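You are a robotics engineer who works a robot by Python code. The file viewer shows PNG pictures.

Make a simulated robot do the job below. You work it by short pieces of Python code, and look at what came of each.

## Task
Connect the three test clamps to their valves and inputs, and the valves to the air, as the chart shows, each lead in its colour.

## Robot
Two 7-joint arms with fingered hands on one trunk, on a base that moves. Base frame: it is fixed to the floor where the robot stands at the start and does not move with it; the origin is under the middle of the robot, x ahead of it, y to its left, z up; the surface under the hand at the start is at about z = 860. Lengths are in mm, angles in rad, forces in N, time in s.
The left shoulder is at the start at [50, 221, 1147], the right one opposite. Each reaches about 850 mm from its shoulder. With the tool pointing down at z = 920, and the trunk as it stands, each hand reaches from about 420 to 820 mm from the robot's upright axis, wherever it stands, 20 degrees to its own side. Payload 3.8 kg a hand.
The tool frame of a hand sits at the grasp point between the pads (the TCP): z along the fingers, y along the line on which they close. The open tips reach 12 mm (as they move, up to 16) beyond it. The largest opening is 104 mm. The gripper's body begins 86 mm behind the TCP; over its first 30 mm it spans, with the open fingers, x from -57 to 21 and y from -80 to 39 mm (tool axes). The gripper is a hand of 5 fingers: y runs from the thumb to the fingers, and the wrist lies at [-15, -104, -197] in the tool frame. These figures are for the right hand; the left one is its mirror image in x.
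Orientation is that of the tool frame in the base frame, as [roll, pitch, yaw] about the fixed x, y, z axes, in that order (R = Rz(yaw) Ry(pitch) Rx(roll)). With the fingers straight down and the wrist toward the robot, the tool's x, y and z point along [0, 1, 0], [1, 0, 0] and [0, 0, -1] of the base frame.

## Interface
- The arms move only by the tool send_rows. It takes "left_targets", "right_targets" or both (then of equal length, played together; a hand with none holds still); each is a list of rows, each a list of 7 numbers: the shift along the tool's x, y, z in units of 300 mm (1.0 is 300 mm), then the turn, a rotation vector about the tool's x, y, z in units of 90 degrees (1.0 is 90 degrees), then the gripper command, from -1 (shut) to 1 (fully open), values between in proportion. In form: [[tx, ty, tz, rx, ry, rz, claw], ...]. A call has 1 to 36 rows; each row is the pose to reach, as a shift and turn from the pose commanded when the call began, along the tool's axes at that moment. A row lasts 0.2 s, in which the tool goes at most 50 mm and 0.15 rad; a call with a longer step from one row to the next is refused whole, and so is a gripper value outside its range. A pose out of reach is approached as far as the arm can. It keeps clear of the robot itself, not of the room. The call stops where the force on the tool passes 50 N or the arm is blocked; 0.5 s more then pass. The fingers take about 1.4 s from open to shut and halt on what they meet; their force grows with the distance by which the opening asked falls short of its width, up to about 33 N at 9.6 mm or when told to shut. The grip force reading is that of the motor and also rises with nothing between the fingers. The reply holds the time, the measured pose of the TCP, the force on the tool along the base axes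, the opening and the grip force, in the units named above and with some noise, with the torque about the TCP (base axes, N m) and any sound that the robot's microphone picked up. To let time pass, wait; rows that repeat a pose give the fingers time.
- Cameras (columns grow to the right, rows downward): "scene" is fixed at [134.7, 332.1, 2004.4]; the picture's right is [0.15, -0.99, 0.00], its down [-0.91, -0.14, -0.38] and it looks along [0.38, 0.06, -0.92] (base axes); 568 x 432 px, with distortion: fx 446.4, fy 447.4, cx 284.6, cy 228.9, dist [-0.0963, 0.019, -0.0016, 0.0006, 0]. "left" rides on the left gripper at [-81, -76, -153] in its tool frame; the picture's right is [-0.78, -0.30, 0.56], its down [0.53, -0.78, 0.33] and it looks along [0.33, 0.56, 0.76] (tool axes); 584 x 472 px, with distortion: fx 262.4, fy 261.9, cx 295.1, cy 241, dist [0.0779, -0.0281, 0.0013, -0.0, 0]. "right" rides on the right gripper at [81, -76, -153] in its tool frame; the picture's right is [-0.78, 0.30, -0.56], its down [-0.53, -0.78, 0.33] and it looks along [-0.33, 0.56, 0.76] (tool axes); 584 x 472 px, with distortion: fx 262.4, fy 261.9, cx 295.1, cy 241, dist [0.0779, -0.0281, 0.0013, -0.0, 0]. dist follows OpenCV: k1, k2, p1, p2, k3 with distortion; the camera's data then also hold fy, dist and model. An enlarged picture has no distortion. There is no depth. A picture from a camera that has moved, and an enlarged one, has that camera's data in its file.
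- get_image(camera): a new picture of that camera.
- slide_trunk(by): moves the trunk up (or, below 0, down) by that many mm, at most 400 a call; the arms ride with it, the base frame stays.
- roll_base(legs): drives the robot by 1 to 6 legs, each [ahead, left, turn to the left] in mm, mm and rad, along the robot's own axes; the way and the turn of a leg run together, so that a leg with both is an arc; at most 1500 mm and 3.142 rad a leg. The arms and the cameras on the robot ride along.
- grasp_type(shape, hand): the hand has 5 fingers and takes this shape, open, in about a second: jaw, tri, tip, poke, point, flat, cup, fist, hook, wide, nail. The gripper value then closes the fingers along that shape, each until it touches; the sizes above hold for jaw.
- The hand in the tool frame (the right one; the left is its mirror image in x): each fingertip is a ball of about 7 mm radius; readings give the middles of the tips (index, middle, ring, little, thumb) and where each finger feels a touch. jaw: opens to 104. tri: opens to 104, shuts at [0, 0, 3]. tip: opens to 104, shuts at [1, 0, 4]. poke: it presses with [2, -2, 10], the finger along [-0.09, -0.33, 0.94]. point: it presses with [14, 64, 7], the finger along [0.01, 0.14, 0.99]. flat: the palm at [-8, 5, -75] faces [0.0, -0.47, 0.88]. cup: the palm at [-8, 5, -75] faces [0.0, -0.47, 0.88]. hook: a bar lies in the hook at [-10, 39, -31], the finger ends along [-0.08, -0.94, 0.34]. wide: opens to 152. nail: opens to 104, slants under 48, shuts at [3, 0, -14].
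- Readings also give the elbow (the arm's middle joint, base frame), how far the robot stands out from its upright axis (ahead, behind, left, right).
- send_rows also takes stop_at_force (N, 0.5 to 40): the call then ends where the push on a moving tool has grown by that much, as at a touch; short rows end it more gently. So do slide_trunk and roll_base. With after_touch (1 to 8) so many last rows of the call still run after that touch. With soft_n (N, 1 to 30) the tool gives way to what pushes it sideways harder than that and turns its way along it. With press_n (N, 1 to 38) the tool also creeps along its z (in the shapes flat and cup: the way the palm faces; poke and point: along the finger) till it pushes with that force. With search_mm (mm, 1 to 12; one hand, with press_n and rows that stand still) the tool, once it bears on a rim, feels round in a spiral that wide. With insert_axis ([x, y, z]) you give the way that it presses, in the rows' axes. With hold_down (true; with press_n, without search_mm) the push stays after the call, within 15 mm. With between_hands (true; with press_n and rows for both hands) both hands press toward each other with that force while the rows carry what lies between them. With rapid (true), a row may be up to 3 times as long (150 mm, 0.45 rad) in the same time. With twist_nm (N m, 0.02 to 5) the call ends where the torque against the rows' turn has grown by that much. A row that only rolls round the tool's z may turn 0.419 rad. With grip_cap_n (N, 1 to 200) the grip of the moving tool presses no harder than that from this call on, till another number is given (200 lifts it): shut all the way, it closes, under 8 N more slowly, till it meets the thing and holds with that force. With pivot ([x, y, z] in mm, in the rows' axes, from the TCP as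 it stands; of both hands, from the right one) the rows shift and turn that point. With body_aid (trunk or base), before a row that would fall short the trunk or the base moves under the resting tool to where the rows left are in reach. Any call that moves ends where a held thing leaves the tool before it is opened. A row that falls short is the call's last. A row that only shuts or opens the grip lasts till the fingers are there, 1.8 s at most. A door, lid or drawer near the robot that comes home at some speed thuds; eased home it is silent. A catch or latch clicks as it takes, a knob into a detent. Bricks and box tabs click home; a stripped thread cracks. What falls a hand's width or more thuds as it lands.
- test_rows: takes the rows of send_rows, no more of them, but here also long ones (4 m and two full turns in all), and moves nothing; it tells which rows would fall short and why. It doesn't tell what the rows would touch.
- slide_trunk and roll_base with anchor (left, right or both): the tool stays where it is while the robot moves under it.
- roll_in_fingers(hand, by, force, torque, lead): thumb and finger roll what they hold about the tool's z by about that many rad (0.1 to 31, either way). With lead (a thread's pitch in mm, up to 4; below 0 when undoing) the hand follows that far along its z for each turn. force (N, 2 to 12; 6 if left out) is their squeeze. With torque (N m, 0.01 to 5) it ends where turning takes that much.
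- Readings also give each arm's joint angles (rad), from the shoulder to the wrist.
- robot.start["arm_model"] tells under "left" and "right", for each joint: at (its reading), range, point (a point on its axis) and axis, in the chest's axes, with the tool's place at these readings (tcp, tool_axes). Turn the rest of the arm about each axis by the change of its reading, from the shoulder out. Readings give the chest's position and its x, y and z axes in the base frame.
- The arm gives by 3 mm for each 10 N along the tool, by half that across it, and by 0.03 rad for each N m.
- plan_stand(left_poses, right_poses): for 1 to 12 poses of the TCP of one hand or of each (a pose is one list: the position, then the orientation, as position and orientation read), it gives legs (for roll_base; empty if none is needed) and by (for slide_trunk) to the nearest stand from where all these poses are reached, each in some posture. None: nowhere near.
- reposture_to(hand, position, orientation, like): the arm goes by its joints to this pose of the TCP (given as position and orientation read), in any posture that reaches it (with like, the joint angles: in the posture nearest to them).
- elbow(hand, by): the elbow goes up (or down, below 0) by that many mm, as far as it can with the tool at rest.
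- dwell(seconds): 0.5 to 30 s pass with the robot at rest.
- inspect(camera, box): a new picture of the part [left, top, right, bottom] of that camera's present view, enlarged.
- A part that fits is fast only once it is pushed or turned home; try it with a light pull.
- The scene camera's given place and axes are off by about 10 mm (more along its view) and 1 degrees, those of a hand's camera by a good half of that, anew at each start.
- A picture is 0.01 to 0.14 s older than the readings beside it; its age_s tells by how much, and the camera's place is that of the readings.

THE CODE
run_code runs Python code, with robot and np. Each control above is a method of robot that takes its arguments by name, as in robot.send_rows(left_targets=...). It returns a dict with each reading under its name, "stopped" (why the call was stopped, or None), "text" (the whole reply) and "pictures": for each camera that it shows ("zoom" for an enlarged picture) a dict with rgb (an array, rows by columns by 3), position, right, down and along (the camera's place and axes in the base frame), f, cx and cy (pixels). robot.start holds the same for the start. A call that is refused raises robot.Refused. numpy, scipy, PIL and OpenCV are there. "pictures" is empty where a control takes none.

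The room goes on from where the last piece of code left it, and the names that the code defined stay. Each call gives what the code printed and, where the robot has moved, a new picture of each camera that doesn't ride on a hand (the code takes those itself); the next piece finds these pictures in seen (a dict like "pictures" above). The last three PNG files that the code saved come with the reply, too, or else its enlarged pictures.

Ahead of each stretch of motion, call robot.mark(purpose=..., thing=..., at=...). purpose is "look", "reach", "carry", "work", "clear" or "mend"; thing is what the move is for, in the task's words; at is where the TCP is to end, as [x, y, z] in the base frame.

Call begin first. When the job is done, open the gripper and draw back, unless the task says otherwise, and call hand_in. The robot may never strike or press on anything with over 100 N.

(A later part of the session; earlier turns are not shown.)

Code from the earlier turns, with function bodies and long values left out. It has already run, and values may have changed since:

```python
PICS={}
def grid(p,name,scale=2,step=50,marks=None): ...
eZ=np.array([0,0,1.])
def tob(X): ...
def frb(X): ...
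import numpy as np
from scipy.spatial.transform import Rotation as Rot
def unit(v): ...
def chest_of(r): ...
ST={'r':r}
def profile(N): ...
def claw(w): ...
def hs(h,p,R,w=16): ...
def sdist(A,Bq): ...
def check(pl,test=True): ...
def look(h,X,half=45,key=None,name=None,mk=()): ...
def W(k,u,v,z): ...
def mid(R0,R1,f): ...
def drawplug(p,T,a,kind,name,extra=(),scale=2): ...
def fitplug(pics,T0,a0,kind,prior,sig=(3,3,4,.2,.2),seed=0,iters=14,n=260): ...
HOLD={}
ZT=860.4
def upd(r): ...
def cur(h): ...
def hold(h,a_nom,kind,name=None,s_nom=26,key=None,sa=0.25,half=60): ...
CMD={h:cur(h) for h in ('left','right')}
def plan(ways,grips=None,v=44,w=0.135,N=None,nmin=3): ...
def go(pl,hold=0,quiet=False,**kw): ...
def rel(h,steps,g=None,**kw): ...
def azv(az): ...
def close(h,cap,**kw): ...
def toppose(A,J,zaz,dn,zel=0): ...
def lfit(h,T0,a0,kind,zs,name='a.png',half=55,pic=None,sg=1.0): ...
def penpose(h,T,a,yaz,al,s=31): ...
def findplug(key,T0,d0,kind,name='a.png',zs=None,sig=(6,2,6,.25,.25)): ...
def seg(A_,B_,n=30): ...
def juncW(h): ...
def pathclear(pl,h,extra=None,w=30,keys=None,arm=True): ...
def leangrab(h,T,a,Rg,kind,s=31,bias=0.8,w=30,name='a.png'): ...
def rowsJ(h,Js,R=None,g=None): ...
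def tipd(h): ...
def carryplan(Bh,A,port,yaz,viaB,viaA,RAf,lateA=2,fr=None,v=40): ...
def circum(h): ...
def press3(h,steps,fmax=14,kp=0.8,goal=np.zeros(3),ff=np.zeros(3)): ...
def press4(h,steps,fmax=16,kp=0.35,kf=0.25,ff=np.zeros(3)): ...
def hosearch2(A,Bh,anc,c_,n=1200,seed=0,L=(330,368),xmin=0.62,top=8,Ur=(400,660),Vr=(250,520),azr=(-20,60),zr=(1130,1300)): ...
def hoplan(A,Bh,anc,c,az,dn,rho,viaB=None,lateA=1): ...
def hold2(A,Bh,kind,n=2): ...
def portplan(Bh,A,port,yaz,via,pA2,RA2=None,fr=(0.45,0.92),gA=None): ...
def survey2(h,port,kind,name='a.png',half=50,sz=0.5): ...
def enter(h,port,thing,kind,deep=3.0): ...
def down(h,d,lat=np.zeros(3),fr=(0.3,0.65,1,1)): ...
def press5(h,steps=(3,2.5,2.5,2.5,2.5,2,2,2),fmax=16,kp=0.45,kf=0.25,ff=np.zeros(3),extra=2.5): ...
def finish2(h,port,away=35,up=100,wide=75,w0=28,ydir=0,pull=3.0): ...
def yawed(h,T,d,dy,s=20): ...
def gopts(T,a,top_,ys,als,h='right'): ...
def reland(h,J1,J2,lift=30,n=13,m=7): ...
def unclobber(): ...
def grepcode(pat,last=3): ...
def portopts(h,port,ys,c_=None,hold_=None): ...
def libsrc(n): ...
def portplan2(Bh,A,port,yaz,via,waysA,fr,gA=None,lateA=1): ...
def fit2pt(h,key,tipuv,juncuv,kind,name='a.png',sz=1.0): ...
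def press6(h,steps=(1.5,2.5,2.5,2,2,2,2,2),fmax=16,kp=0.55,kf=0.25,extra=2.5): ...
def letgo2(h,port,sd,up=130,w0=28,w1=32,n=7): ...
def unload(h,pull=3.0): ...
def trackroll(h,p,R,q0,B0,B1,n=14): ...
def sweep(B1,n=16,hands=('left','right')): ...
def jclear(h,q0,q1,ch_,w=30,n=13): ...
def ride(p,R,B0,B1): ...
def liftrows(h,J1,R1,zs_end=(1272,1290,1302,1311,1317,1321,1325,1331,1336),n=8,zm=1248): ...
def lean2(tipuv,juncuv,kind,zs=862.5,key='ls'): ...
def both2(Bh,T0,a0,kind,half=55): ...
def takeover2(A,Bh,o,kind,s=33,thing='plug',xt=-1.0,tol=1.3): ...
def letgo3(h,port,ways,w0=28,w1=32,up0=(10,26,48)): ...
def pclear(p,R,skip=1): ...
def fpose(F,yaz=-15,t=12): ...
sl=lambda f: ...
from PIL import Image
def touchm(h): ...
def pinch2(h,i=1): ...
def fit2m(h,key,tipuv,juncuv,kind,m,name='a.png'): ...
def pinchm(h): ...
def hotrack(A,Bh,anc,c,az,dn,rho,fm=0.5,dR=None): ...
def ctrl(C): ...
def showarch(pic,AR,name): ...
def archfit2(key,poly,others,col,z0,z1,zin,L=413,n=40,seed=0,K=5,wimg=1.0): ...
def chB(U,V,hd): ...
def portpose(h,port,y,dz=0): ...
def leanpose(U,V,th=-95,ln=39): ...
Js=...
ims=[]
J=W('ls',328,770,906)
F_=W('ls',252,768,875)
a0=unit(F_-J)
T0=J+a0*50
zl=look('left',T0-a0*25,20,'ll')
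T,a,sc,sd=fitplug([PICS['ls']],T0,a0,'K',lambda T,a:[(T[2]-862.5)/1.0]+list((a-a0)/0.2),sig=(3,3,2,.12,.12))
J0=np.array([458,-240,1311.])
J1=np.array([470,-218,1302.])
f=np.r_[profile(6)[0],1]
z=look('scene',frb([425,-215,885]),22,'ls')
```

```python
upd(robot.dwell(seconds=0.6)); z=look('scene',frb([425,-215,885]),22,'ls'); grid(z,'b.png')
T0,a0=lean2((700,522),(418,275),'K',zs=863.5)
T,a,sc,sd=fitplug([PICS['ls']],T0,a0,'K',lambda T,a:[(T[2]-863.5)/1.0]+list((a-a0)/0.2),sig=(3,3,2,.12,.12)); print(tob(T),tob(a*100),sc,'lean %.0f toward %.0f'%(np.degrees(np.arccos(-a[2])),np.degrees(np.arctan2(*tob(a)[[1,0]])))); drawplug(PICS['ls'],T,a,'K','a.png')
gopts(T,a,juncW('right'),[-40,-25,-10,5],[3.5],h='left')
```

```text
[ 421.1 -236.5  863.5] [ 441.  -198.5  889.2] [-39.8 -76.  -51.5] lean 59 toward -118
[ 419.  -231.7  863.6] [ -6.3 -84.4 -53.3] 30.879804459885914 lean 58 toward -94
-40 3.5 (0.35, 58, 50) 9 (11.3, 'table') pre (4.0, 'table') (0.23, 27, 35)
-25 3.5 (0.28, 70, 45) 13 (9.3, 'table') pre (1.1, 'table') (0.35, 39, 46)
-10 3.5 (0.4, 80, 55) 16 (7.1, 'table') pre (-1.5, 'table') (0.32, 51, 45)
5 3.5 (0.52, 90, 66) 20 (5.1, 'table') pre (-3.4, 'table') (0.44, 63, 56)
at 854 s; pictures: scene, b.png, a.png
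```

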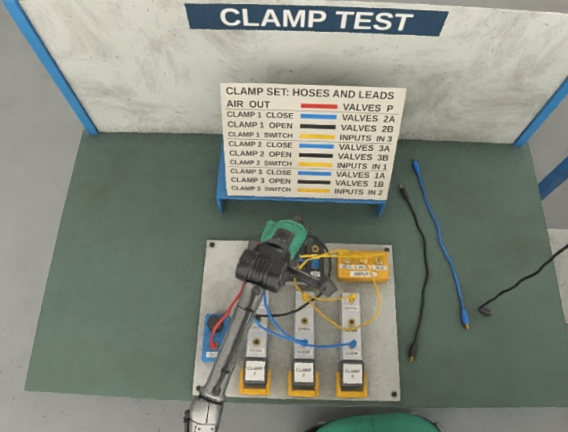

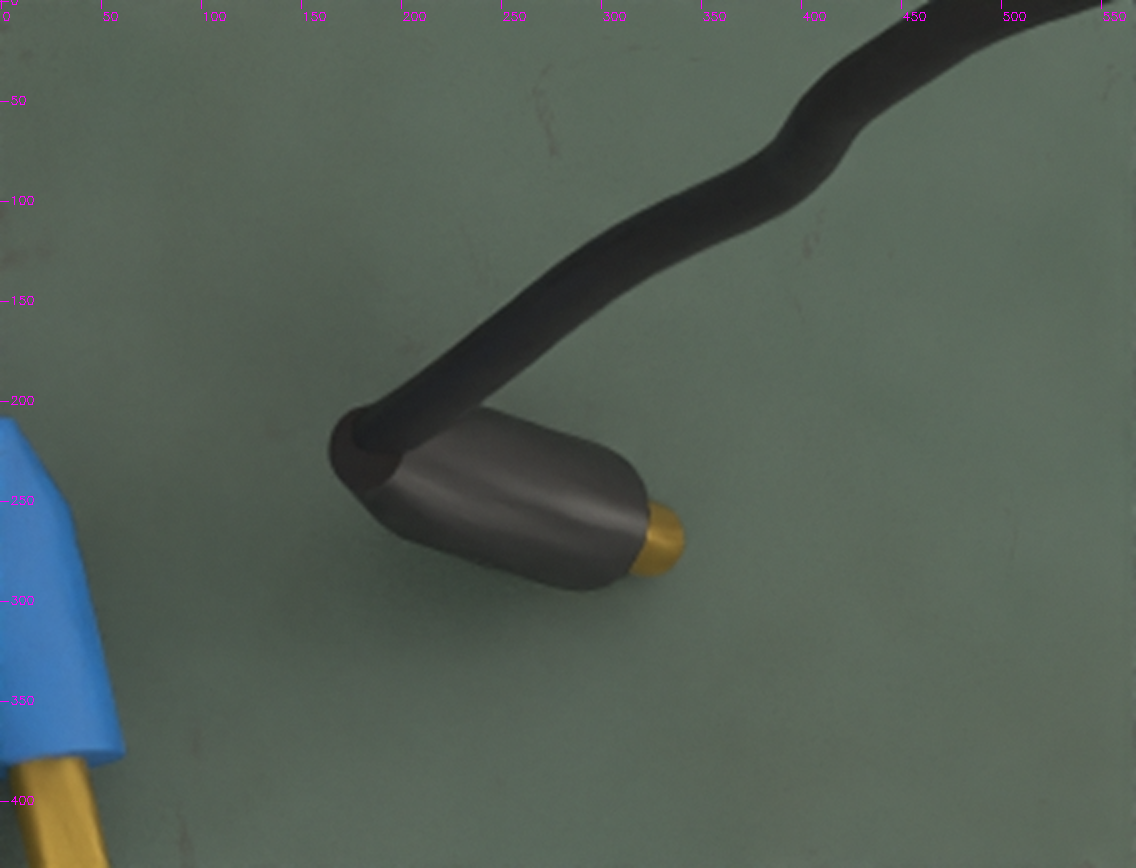

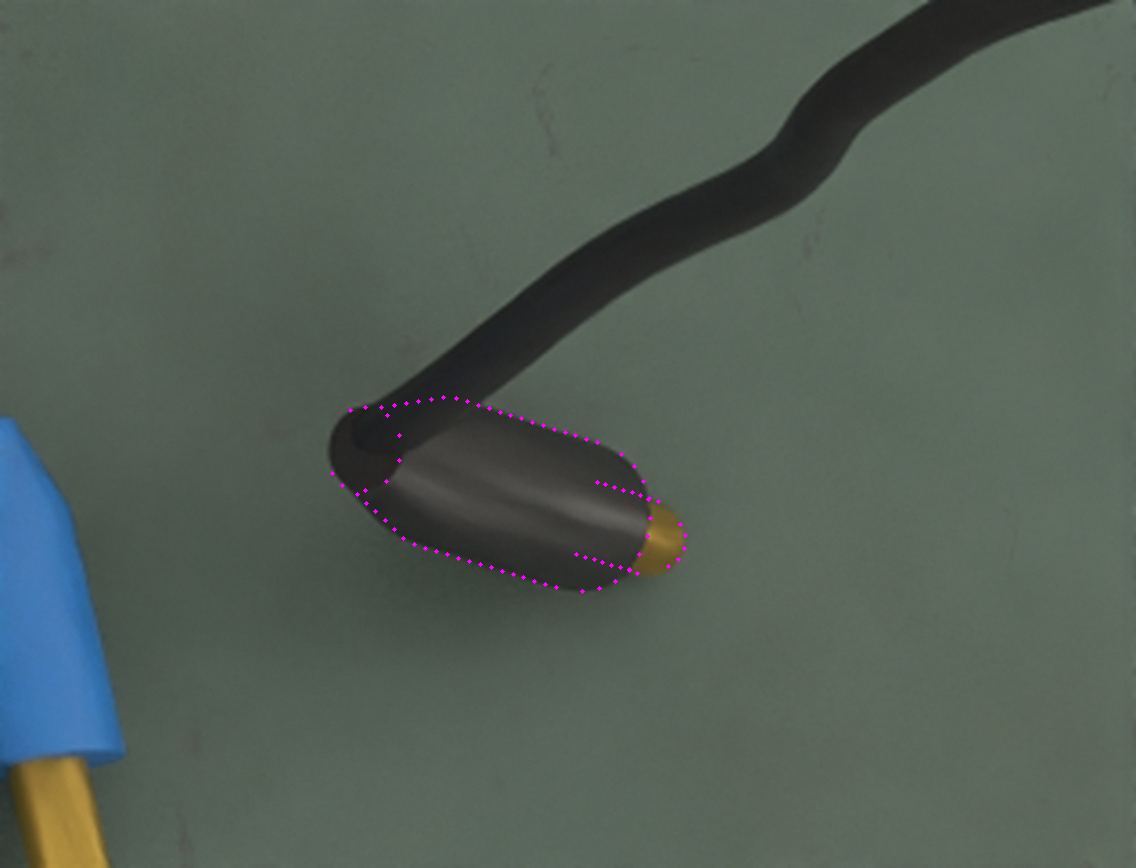

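```python
z=look('scene',frb([400,-155,868]),22,'bs'); Tb,db=findplug('bs',frb([378,-162,ZT+8]),azv(-170),'K',name='b.png')
BRs=np.r_[np.c_[seg(Tb-db*14,Tb-db*45,6),np.full(6,8.)],np.c_[seg(Tb-db*50-eZ*4,frb([600,-110,864]),30),np.full(30,3.)]]
ln=44; a_=azv(-100)*np.sin(np.radians(ln))-eZ*np.cos(np.radians(ln))
gopts(T,a_,juncW('right')+[0,0,8],[-15,0,15,25],[3.5],h='left')
pg,Rg=penpose('left',T,a_,5,4); pp=pg+Rg@[22,0,-26]; print(tob(pg),tob(pp),sdist(hs('left',pg,Rg,30),BRs),sdist(hs('left',pp,Rg,36),BRs))
p0,R0=CMD['left']; sl=lambda f: mid(R0,Rg,f)
ways=[(frb([450,120,1130]),sl(0.35)),(frb([435,-80,1020]),sl(0.8)),(pp+frb([0,22,34]),Rg),(pp,Rg)]
pl=plan({'left':ways},{'left':claw(36)})
N=len(pl['left'][0]); f=np.minimum(1,(np.arange(N)+1)/7.); f=f*f*(3-2*f); pR,RR=CMD['right']
pl['right']=(pR+np.outer(f,[0,0,8.]),Rot.from_matrix([RR]*N),np.full(N,-1.))
check(pl); cab=seg(T-a_*52,juncW('right'),60)[4:]; pathclear(pl,'left',cab,36)
```

```text
plug [ 379.3 -162.   869.1] az -175 score 48
-15 3.5 (0.66, 107, 68) 17 (29.8, 'table') pre (28.8, 'table') (0.72, 79, 75)
0 3.5 (0.62, 126, 77) 20 (27.7, 'table') pre (26.8, 'table') (0.72, 99, 73)
15 3.5 (0.57, 144, 87) 23 (23.7, 'table') pre (23.0, 'table') (0.68, 119, 83)
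25 3.5 (0.54, 156, 91) 21 (20.9, 'table') pre (21.0, 'table') (0.65, 133, 90)
[ 422.4 -208.6  888.3] [ 424.5 -175.2  894.3] 16.37546168914831 15.646562068631958
left N 16 clear 15 (32.4, 'table', [9.5, 36.27272727272727, -24.0]) track (0.52, 0.53, 90) [1.45, 0.3, -1.68, 1.67, 0.82, -0.74, 1.79]
right N 16 clear 0 (99.0, 'table', [2.0, 15.0, -14.0]) track (0.0, 0.75, 57) [1.52, 1.21, -0.71, 1.74, 2.07, -0.92, -1.14]
arm-arm 10 194
every row is in reach
left fingertips at the last pose, as now bent (base frame): [[503.0, -128.0, 891.0], [501.0, -115.0, 878.0], [436.0, -70.0, 922.0], [433.0, -58.0, 920.0], [386.0, -130.0, 901.0]]
right fingertips at the last pose, as now bent (base frame): [[510.0, -153.0, 1336.0], [490.0, -187.0, 1361.0], [496.0, -195.0, 1376.0], [500.0, -200.0, 1387.0], [516.0, -175.0, 1326.0]]
[[118, 99, 441, 0.74, 224], [123, 99, 415, 0.74, 222], [124, 99, 382, 0.8, 230], [121, 99, 348, 0.78, 224], [119, 99, 316, 0.74, 203], [115, 99, 281, 0.7, 189], [113, 99, 243, 0.68, 158], [112, 99, 205, 0.66, 136], [110, 99, 170, 0.65, 131], [106, 99, 135, 0.65, 118], [111, 99, 102, 0.67, 94], [110, 99, 74, 0.68, 94], [109, 95, 49, 0.71, 90], [114, 60, 28, 0.77, 95], [110, 40, 28, 0.72, 84], [109, 32, 32, 0.71, 81]]
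at 860 s; pictures: scene, b.png
```

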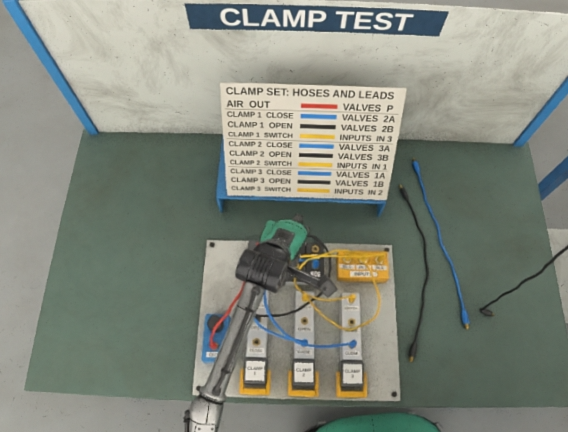

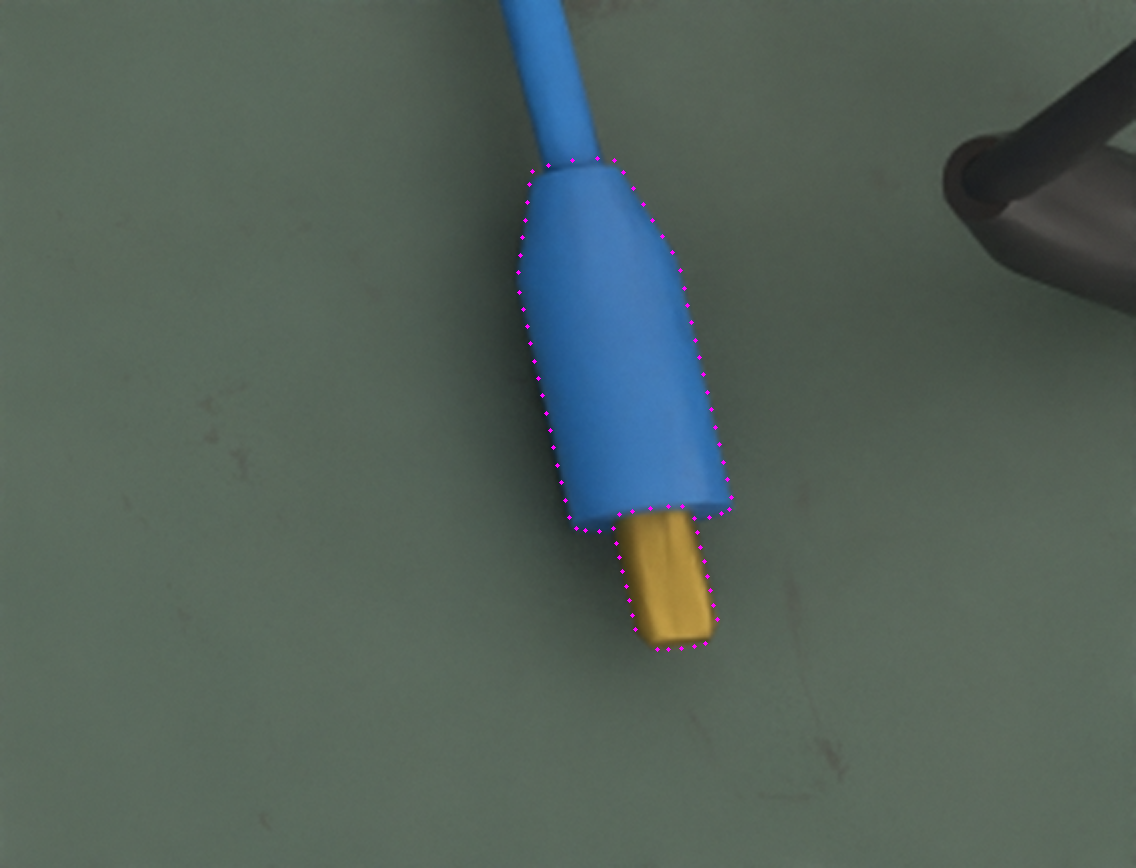

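```python
robot.mark(purpose='reach',thing='lower plug of the black lead',at=[float(x) for x in pg])
r=go(pl,hold=1)
ims=[]
for i in range(3):
    z2=look('left',T-a_*28,70,'lf'); ims.append(z2['rgb'])
    if i<2: upd(robot.dwell(seconds=0.5+0.1*i))
Image.fromarray(np.hstack(ims)).save('b.png'); grid(z2,'a.png')
z=look('scene',frb([425,-215,885]),22,'ls'); grid(z,'c.png')
```

```text
["left joints allow a turn about the tool's z of: [2.269, -1.92]", "right joints allow a turn about the tool's z of: [0.524, -2.443]"]
err [-1.5  2.   0.6] 0.005 t 864.1 None [] left [ 425.2 -178.   894.1] F [-0.1, 0.1, 0.7] w 35.7 g 0.1 tips [-9.1, 24.9, 3.9] [-0.1, -25.6, 3.1] touch []
err [ 0.5  0.6 -1.1] 0.001 t 864.1 None [] right [ 502.5 -219.7 1325.1] F [-0.9, 0.3, -0.3] w 10.6 g 11.9 tips [3.4, 10.8, -14.0] [2.9, -14.2, -15.3] touch [[3.2, 7.4, -15.0], [3.1, -9.1, -15.7]]
at 865 s; pictures: scene, b.png, a.png, c.png
```

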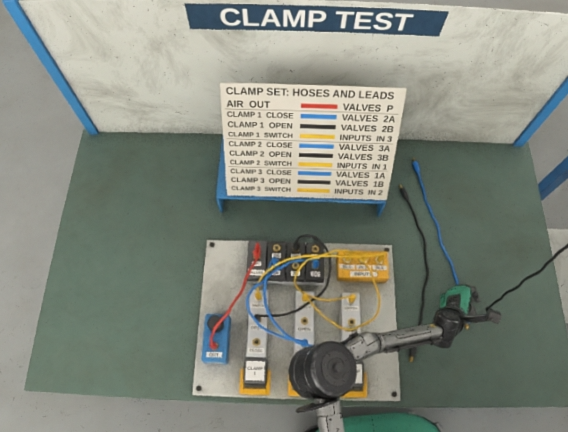

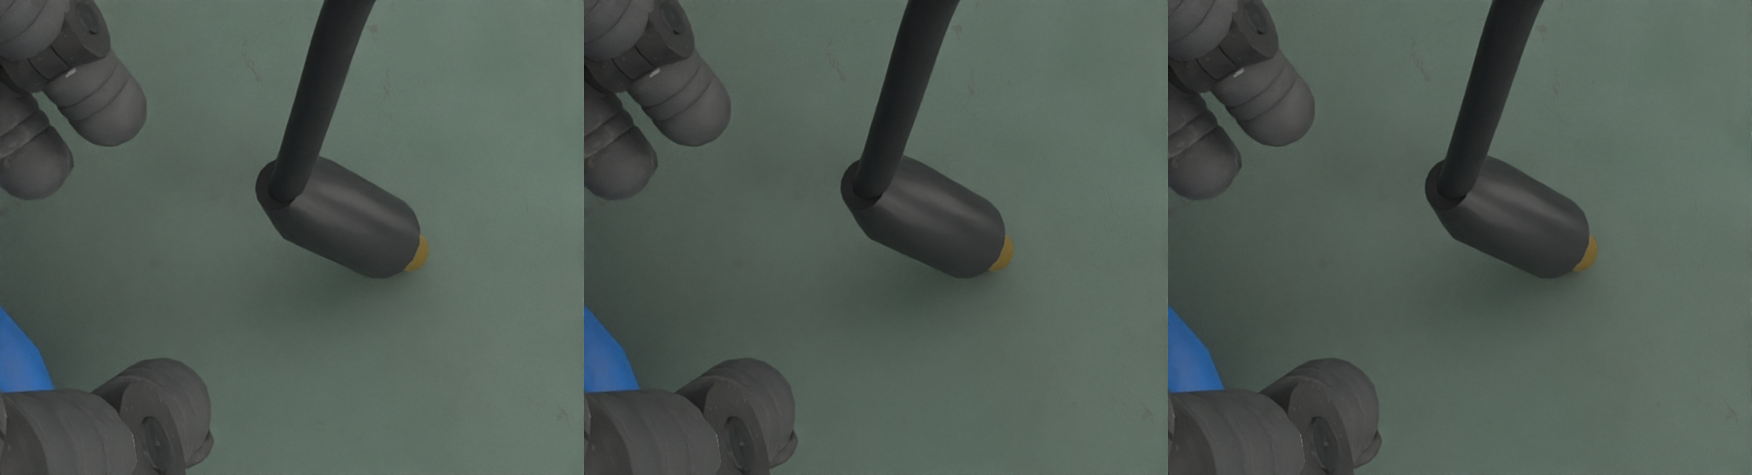

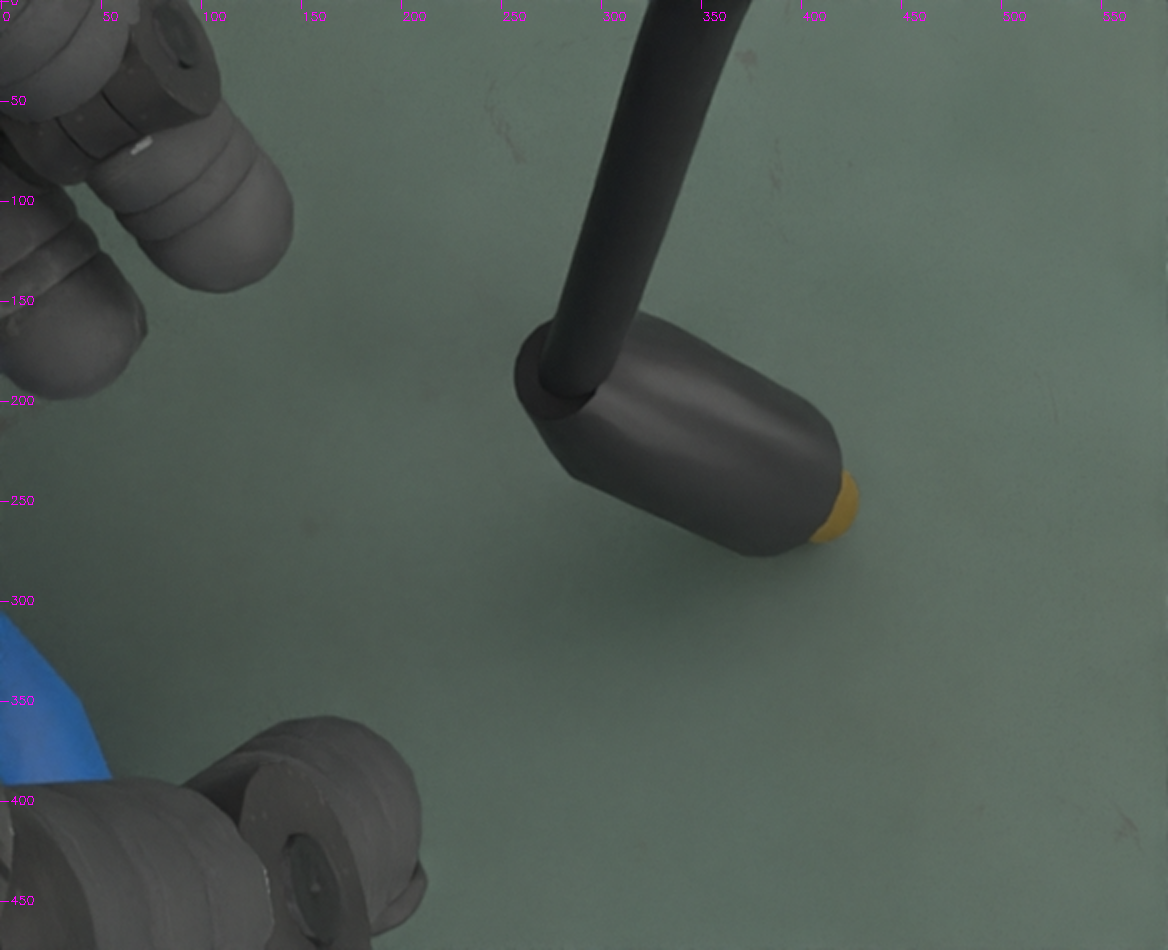

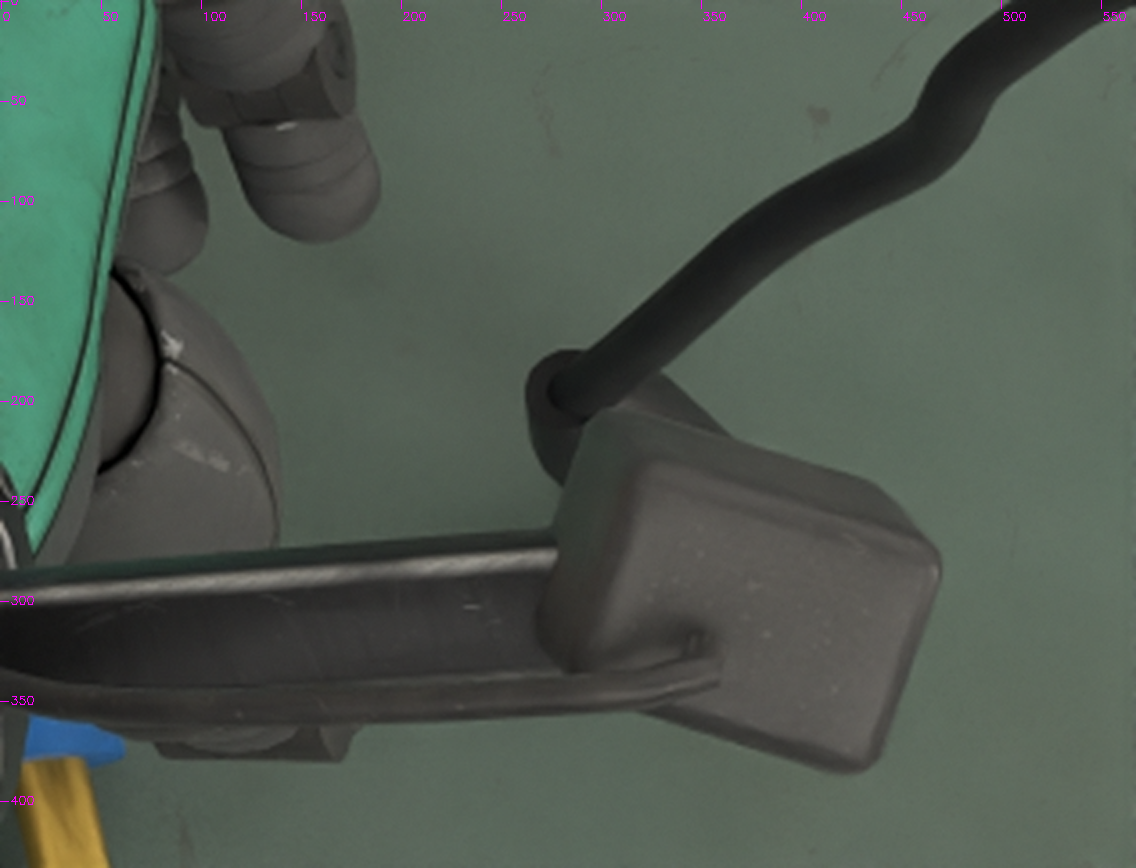

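```python
T0,a0=lean2((822,503),(561,368),'K',zs=863.3,key='lf')
T,a=lfit('left',T0,a0,'K',863.3,pic=PICS['lf'],name='b.png')
th=np.degrees(np.arctan2(*tob(a)[[1,0]])); gopts(T,a,juncW('right'),[th+85,th+95,th+105,th+115],[3.5],h='left')
pg,Rg=penpose('left',T,a,min(th+105,20),3.5); print(sdist(hs('left',pg,Rg,30),BRs))
T2,a2=leangrab('left',T,a,Rg,'K',bias=0.5)
```

```text
[ 419.  -241.5  863.3] [ 428.1 -208.   899.2] [-18.2 -67.  -71.9] lean 44 toward -105
plug [ 418.9 -242.2  862.6] axis [-20.  -68.  -70.6] lean 45 toward -106 score 37
left tip(tool) [-30.2  -1.   66.2] alpha 3.8 ay -4.8 s 64.4 off [-25.9   4.9  -1.3] tip(bench) [ 418.9 -242.2  862.6] tilt 45.1
-21.376792840478487 3.5 (0.62, 99, 63) 17 (27.0, 'table') pre (25.4, 'table') (0.68, 69, 67)
-11.376792840478487 3.5 (0.6, 111, 69) 20 (25.5, 'table') pre (23.9, 'table') (0.69, 82, 64)
-1.3767928404784868 3.5 (0.58, 123, 76) 22 (24.5, 'table') pre (22.9, 'table') (0.67, 95, 71)
8.623207159521513 3.5 (0.55, 136, 83) 23 (21.8, 'table') pre (20.5, 'table') (0.65, 108, 77)
14.592134205560875
["left joints allow a turn about the tool's z of: [1.745, -1.571]"]
err [-0.9  2.1 -0.5] 0.006 t 867.1 None [] left [ 427.1 -220.2  888.3] F [0.3, -0.4, -0.6] w 30.4 g 0.1 tips [-9.2, 22.7, 3.7] [0.1, -22.3, 3.3] touch []
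plug [ 417.4 -243.   862.4] axis [-20.8 -69.  -69.4] lean 46 toward -107 score 38
left tip(tool) [-0.6 -0.4 34.8] alpha 4.3 ay -0.2 s 31.2 off [ 1.8 -0.3  0.1] tip(bench) [ 417.4 -243.   862.4] tilt 46.1
at 867 s; pictures: scene, b.png, a.png
```

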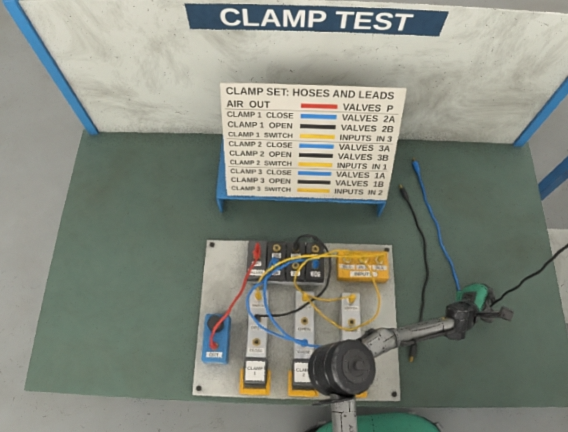

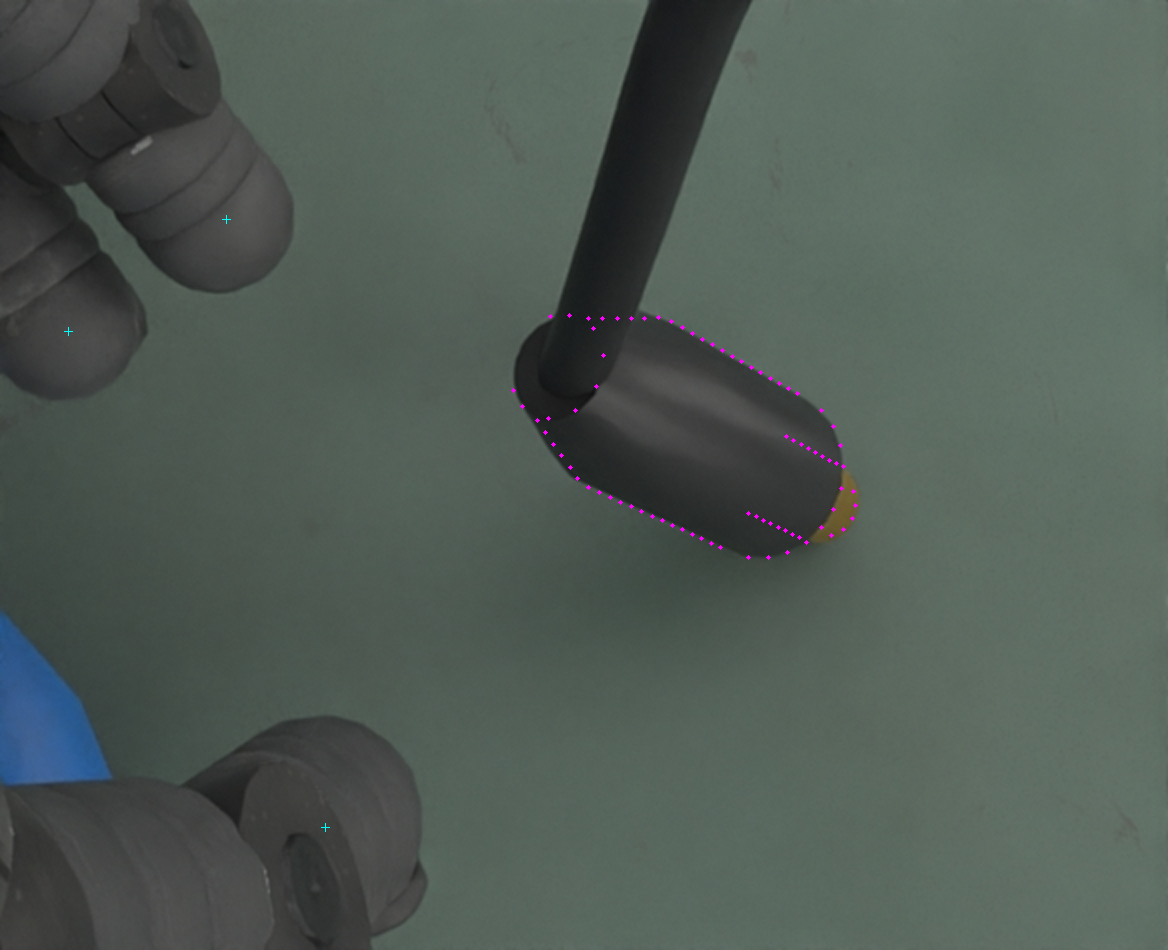

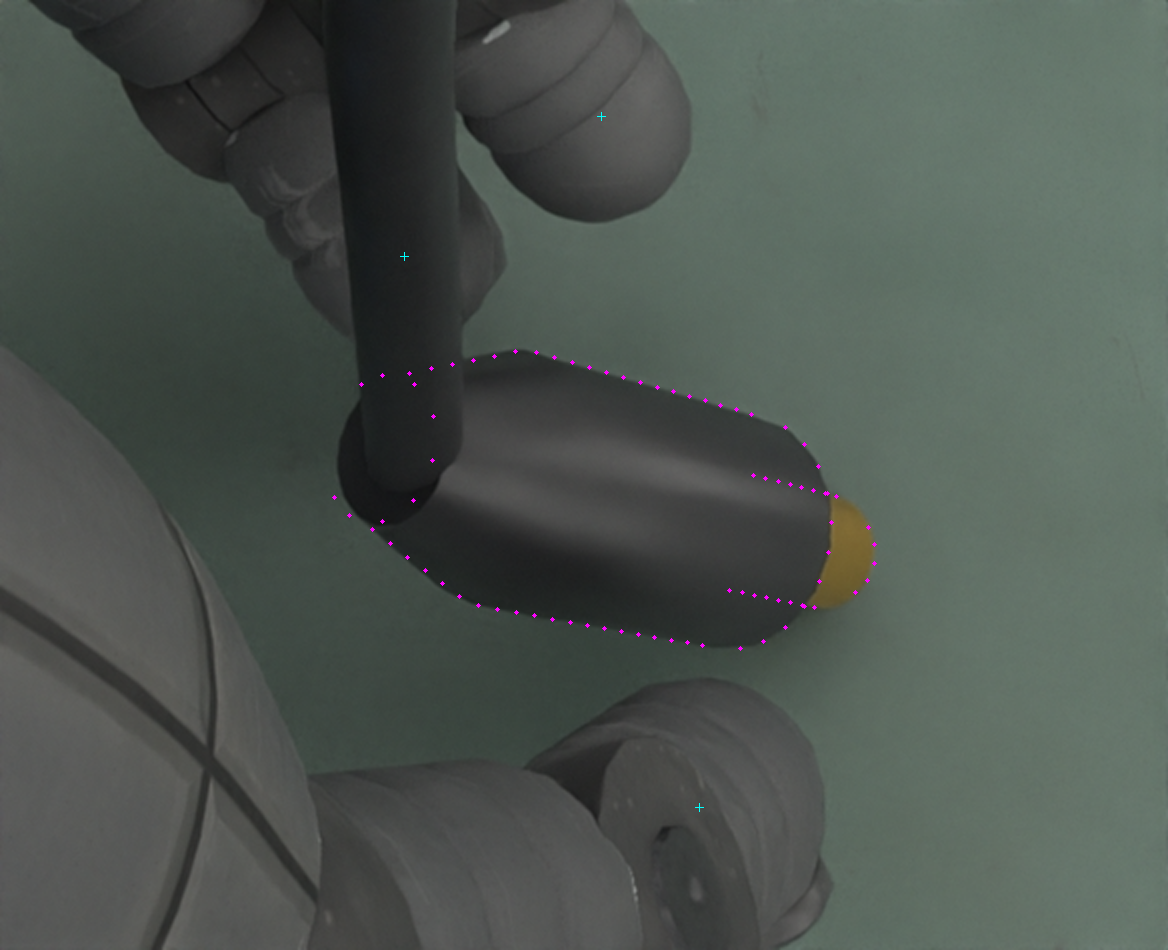

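```python
R=cur('left')[1]; e=R@np.array([1.5,0,0]); rel('left',[e*0.7,e])
r=close('left',18)
if ST['r']['left_grip_force']<9: r=close('left',18)
hold('left',cur('left')[1].T@a2,'K','a.png',s_nom=31); print(circum('left'),tipd('left'))
ch=chest_of(ST['r'])
portopts('left','C2O',[-30,-50,-70],ch,HOLD['left']); portopts('left','3B',[-30,-50,-70],ch,HOLD['left'])
```

```text
["left joints allow a turn about the tool's z of: [1.745, -1.571]"]
err [0.1 1.6 0.3] 0.005 t 867.9 None [] left [ 425.7 -219.6  887.8] F [-0.3, -0.9, 1.3] w 30.4 g 0.1 tips [-9.2, 22.7, 3.7] [0.1, -22.3, 3.3] touch []
   moved [-1.   1.6 -1.8]
t 869.6 None [] left [ 425.9 -219.5  887.8] F [0.2, -0.7, -0.8] w 8.6 g 13.9 tips [-8.8, 11.3, 4.8] [-0.1, -11.6, 2.2] touch [[-5.6, 8.6, 3.1], [5.0, 6.4, 3.3], [-0.5, -6.7, 3.1]]
score 27 left tip(tool) [-3.1 -0.6 33.4] alpha 3.0 ay -3.7 s 30.2 off [-1.3  1.9  0.1] tip(bench) [ 416.5 -242.3  863.3] tilt 45.4
(array([-1.3,  1. ,  3.6]), np.float64(12.702475684302103)) [12.3 12.7 13.1]
C2O -30 [(0.41, {'B2': 16}, 122, (38.3, 'clamp')), (0.42, {'B1': 11, 'K1': 19, 'Y1': 13, 'B2': 3}, 110, (11.3, 'clamp'))]
C2O -50 [(0.57, {'Y1': 24, 'B2': 15}, 90, (38.3, 'clamp')), (0.57, {'B1': 17, 'K1': 21, 'Y1': 11, 'B2': 2}, 83, (11.3, 'clamp'))]
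C2O -70 [(0.75, {'Y1': 25, 'B2': 15}, 71, (38.3, 'clamp')), (0.75, {'R': 22, 'K1': 25, 'Y1': 12, 'B2': 3}, 54, (11.3, 'clamp'))]
3B -30 [(0.96, {'B1': 9, 'K1': 4, 'Y2': -2, 'Y3': 1}, 74, (43.2, 'valves')), (0.96, {'B1': -4, 'K1': -7, 'Y2': -6, 'Y3': -8}, 59, (16.2, 'valves'))]
3B -50 [(0.73, {'B1': 13, 'K1': 5, 'Y2': 6, 'Y3': 14}, 56, (43.2, 'valves')), (0.72, {'B1': 3, 'K1': 2, 'Y2': -4, 'Y3': 8}, 39, (16.2, 'valves'))]
3B -70 [(0.35, {'K1': 6, 'Y2': 19}, 59, (43.2, 'valves')), (0.34, {'B1': 19, 'K1': 7, 'Y2': 13, 'Y3': 24}, 41, (16.2, 'valves'))]
at 870 s; pictures: scene, a.png
```

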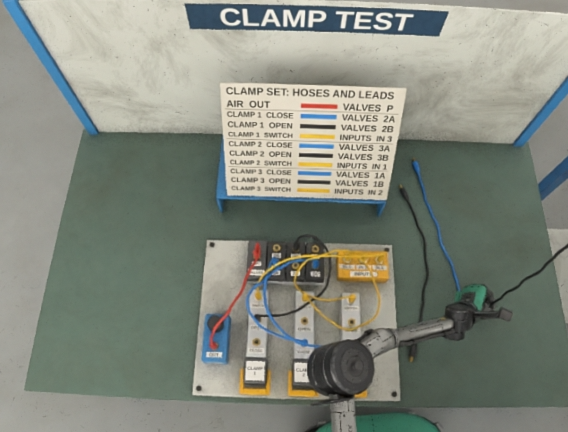

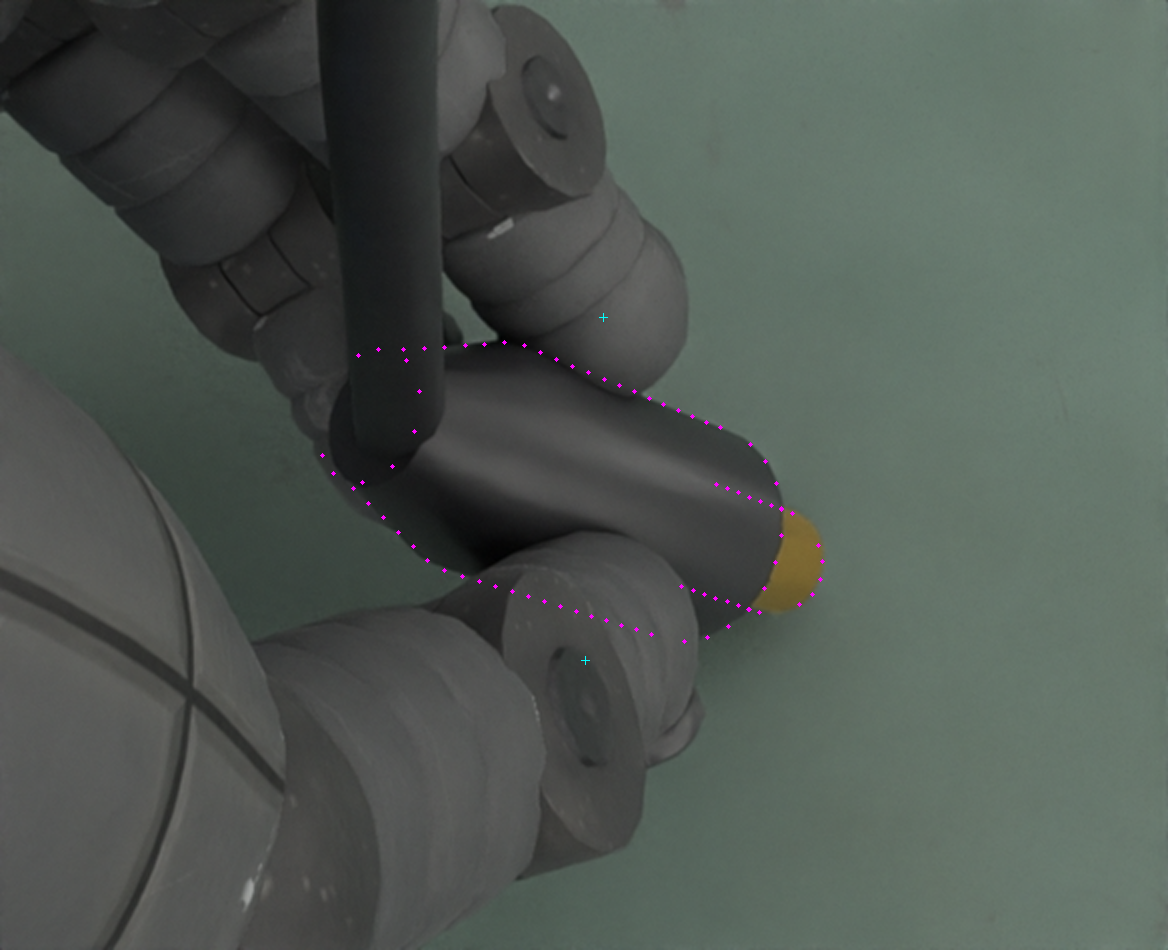

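```python
RAf=toppose('right',[0,0,0],25,-58,-38)[1]
viaB=[[422,-200,965],[410,-90,1075],[392,70,1115],[382,205,1095],[382,250,1030]]
viaA=[[468,-232,1350],[450,-200,1385],[425,-90,1365],[412,0,1312],[410,52,1260]]
pl,pH=carryplan('left','right','C2O',-55,viaB,viaA,RAf,lateA=3)
```

```text
left N 20 clear 0 (34.5, 'table', [45.0, 18.0, -52.0]) track (0.76, 0.51, 84) [1.31, 1.37, -1.2, 1.9, 1.88, -0.98, -0.68]
right N 20 clear 0 (99.0, 'table', [2.0, 15.0, -14.0]) track (0.22, 0.55, 63) [1.51, 0.53, -0.8, 1.96, 1.1, -1.05, -0.29]
arm-arm 4 183
every row is in reach
left fingertips at the last pose, as now bent (base frame): [[351.0, 291.0, 963.0], [363.0, 303.0, 964.0], [359.0, 328.0, 1028.0], [366.0, 337.0, 1034.0], [343.0, 314.0, 964.0]]
right fingertips at the last pose, as now bent (base frame): [[421.0, 110.0, 1284.0], [403.0, 77.0, 1313.0], [410.0, 70.0, 1328.0], [415.0, 66.0, 1339.0], [425.0, 87.0, 1274.0]]
span [403, 374, 337, 309, 296, 298, 310, 322, 319, 311, 304, 300, 297, 296, 300, 304, 317, 335, 344, 347]
[[126, 34], [139, 65], [158, 99], [173, 99], [175, 99], [175, 99], [166, 99], [155, 99], [150, 99], [139, 99], [130, 99], [126, 99], [129, 99], [139, 99], [125, 99], [97, 99], [64, 99], [33, 70], [19, 46], [14, 39]]
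tip [330, 319, 302, 282, 258, 233, 206, 179, 155, 135, 121, 113, 115, 119, 109, 88, 64, 40, 32, 31]
at 870 s; pictures: scene
```

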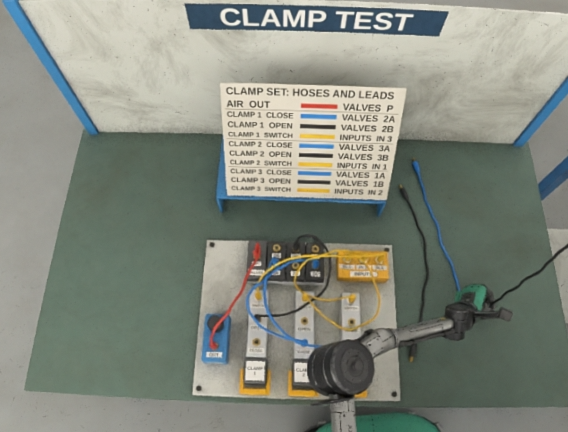

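```python
robot.mark(purpose='carry',thing='black lead to CLAMP 2 OPEN',at=[float(x) for x in pH])
r=go(pl,hold=1); print(ST['r']['left_fingertips'])
T,a,X=survey2('left','C2O','K'); print(circum('left'),tipd('left'))
```

```text
["left joints allow a turn about the tool's z of: [2.618, -3.142]", "right joints allow a turn about the tool's z of: [1.92, -2.967]"]
err [-0.7  1.1  1.6] 0.006 t 874.2 None [] left [385.  262.  967.8] F [0.4, 0.0, -0.3] w 7.8 g 17.8 tips [-8.6, 12.1, 3.3] [-0.4, -8.6, 2.4] touch [[-7.1, 9.2, 4.0], [6.4, 6.6, 5.4], [-0.8, -3.7, 2.9]]
err [-1.5 -0.4  0.2] 0.008 t 874.2 None [] right [ 443.9   53.5 1272.6] F [-0.4, -0.6, -0.8] w 10.2 g 11.8 tips [4.4, 10.6, -13.9] [2.9, -14.2, -15.3] touch [[4.3, 7.4, -14.8], [2.7, -8.5, -16.4]]
[[-8.6, 12.1, 3.3], [10.4, 8.7, 3.1], [25.3, -3.8, -65.1], [37.7, -3.9, -70.7], [-0.4, -8.6, 2.4]]
score 30 left tip(tool) [-2.4  0.8 33.5] alpha 1.9 ay -4.7 s 30.6 off [-1.7  2.4  0.1] tip(bench) [385.7 258.6 932.6] tilt 1.3
  socket shift [-0.2 -1.  -0.7]  tip-hole [ 2.4 -0.9 13.2]  axis [   0.9    2.1 -100. ] hole px [750.5 536.7]
(array([-0.4,  3.4,  2.9]), np.float64(11.992466872815218)) [11.4 13.  12. ]
at 874 s; pictures: scene, a.png
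```

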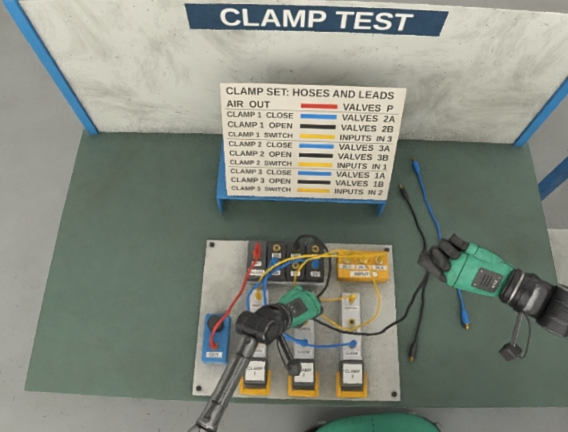

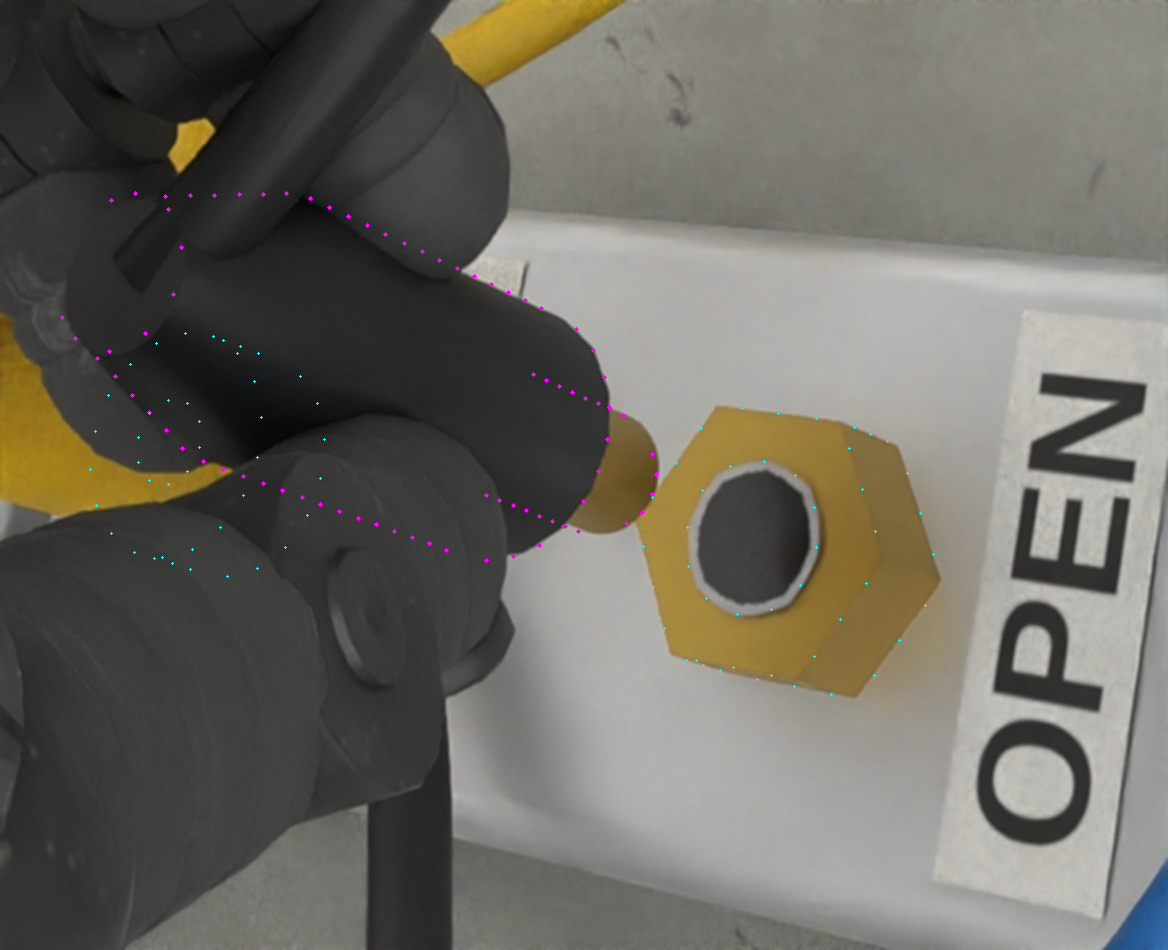

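```python
T,a=fit2pt('left','last_left',(611,472),(123,280),'K',name='b.png')
X=W('last_left',754,539,X[2]); print(tob(X),tob(T-X))
enter('left','C2O','black plug into CLAMP 2 OPEN','K',deep=3.0)
```

```text
left tip(tool) [-1.9  1.7 34.1] alpha 1.6 ay -3.4 s 31.2 off [-1.3  2.7  0.1] tip(bench) [386.7 258.2 932.1] tilt 1.5
axis [   2.6    0.5 -100. ] tipd [11.4 12.5 12.2] res [-0.1 -1.6 -1.6  0.5]
[383.1 259.6 919.4] [ 3.6 -1.5 12.7]
tip [ 0.8 -0.7  2.4] F [-0.  -0.9 -0.2] g 17.8 None
tip [ 0.1  0.7 -1.7] F [ 2.5 -0.2  1.6] grip [ 0.4  1.1 29.6] (array([-0.4,  3.4,  2.9]), np.float64(11.992466872815218))
at 876 s; pictures: scene, b.png, a.png
```

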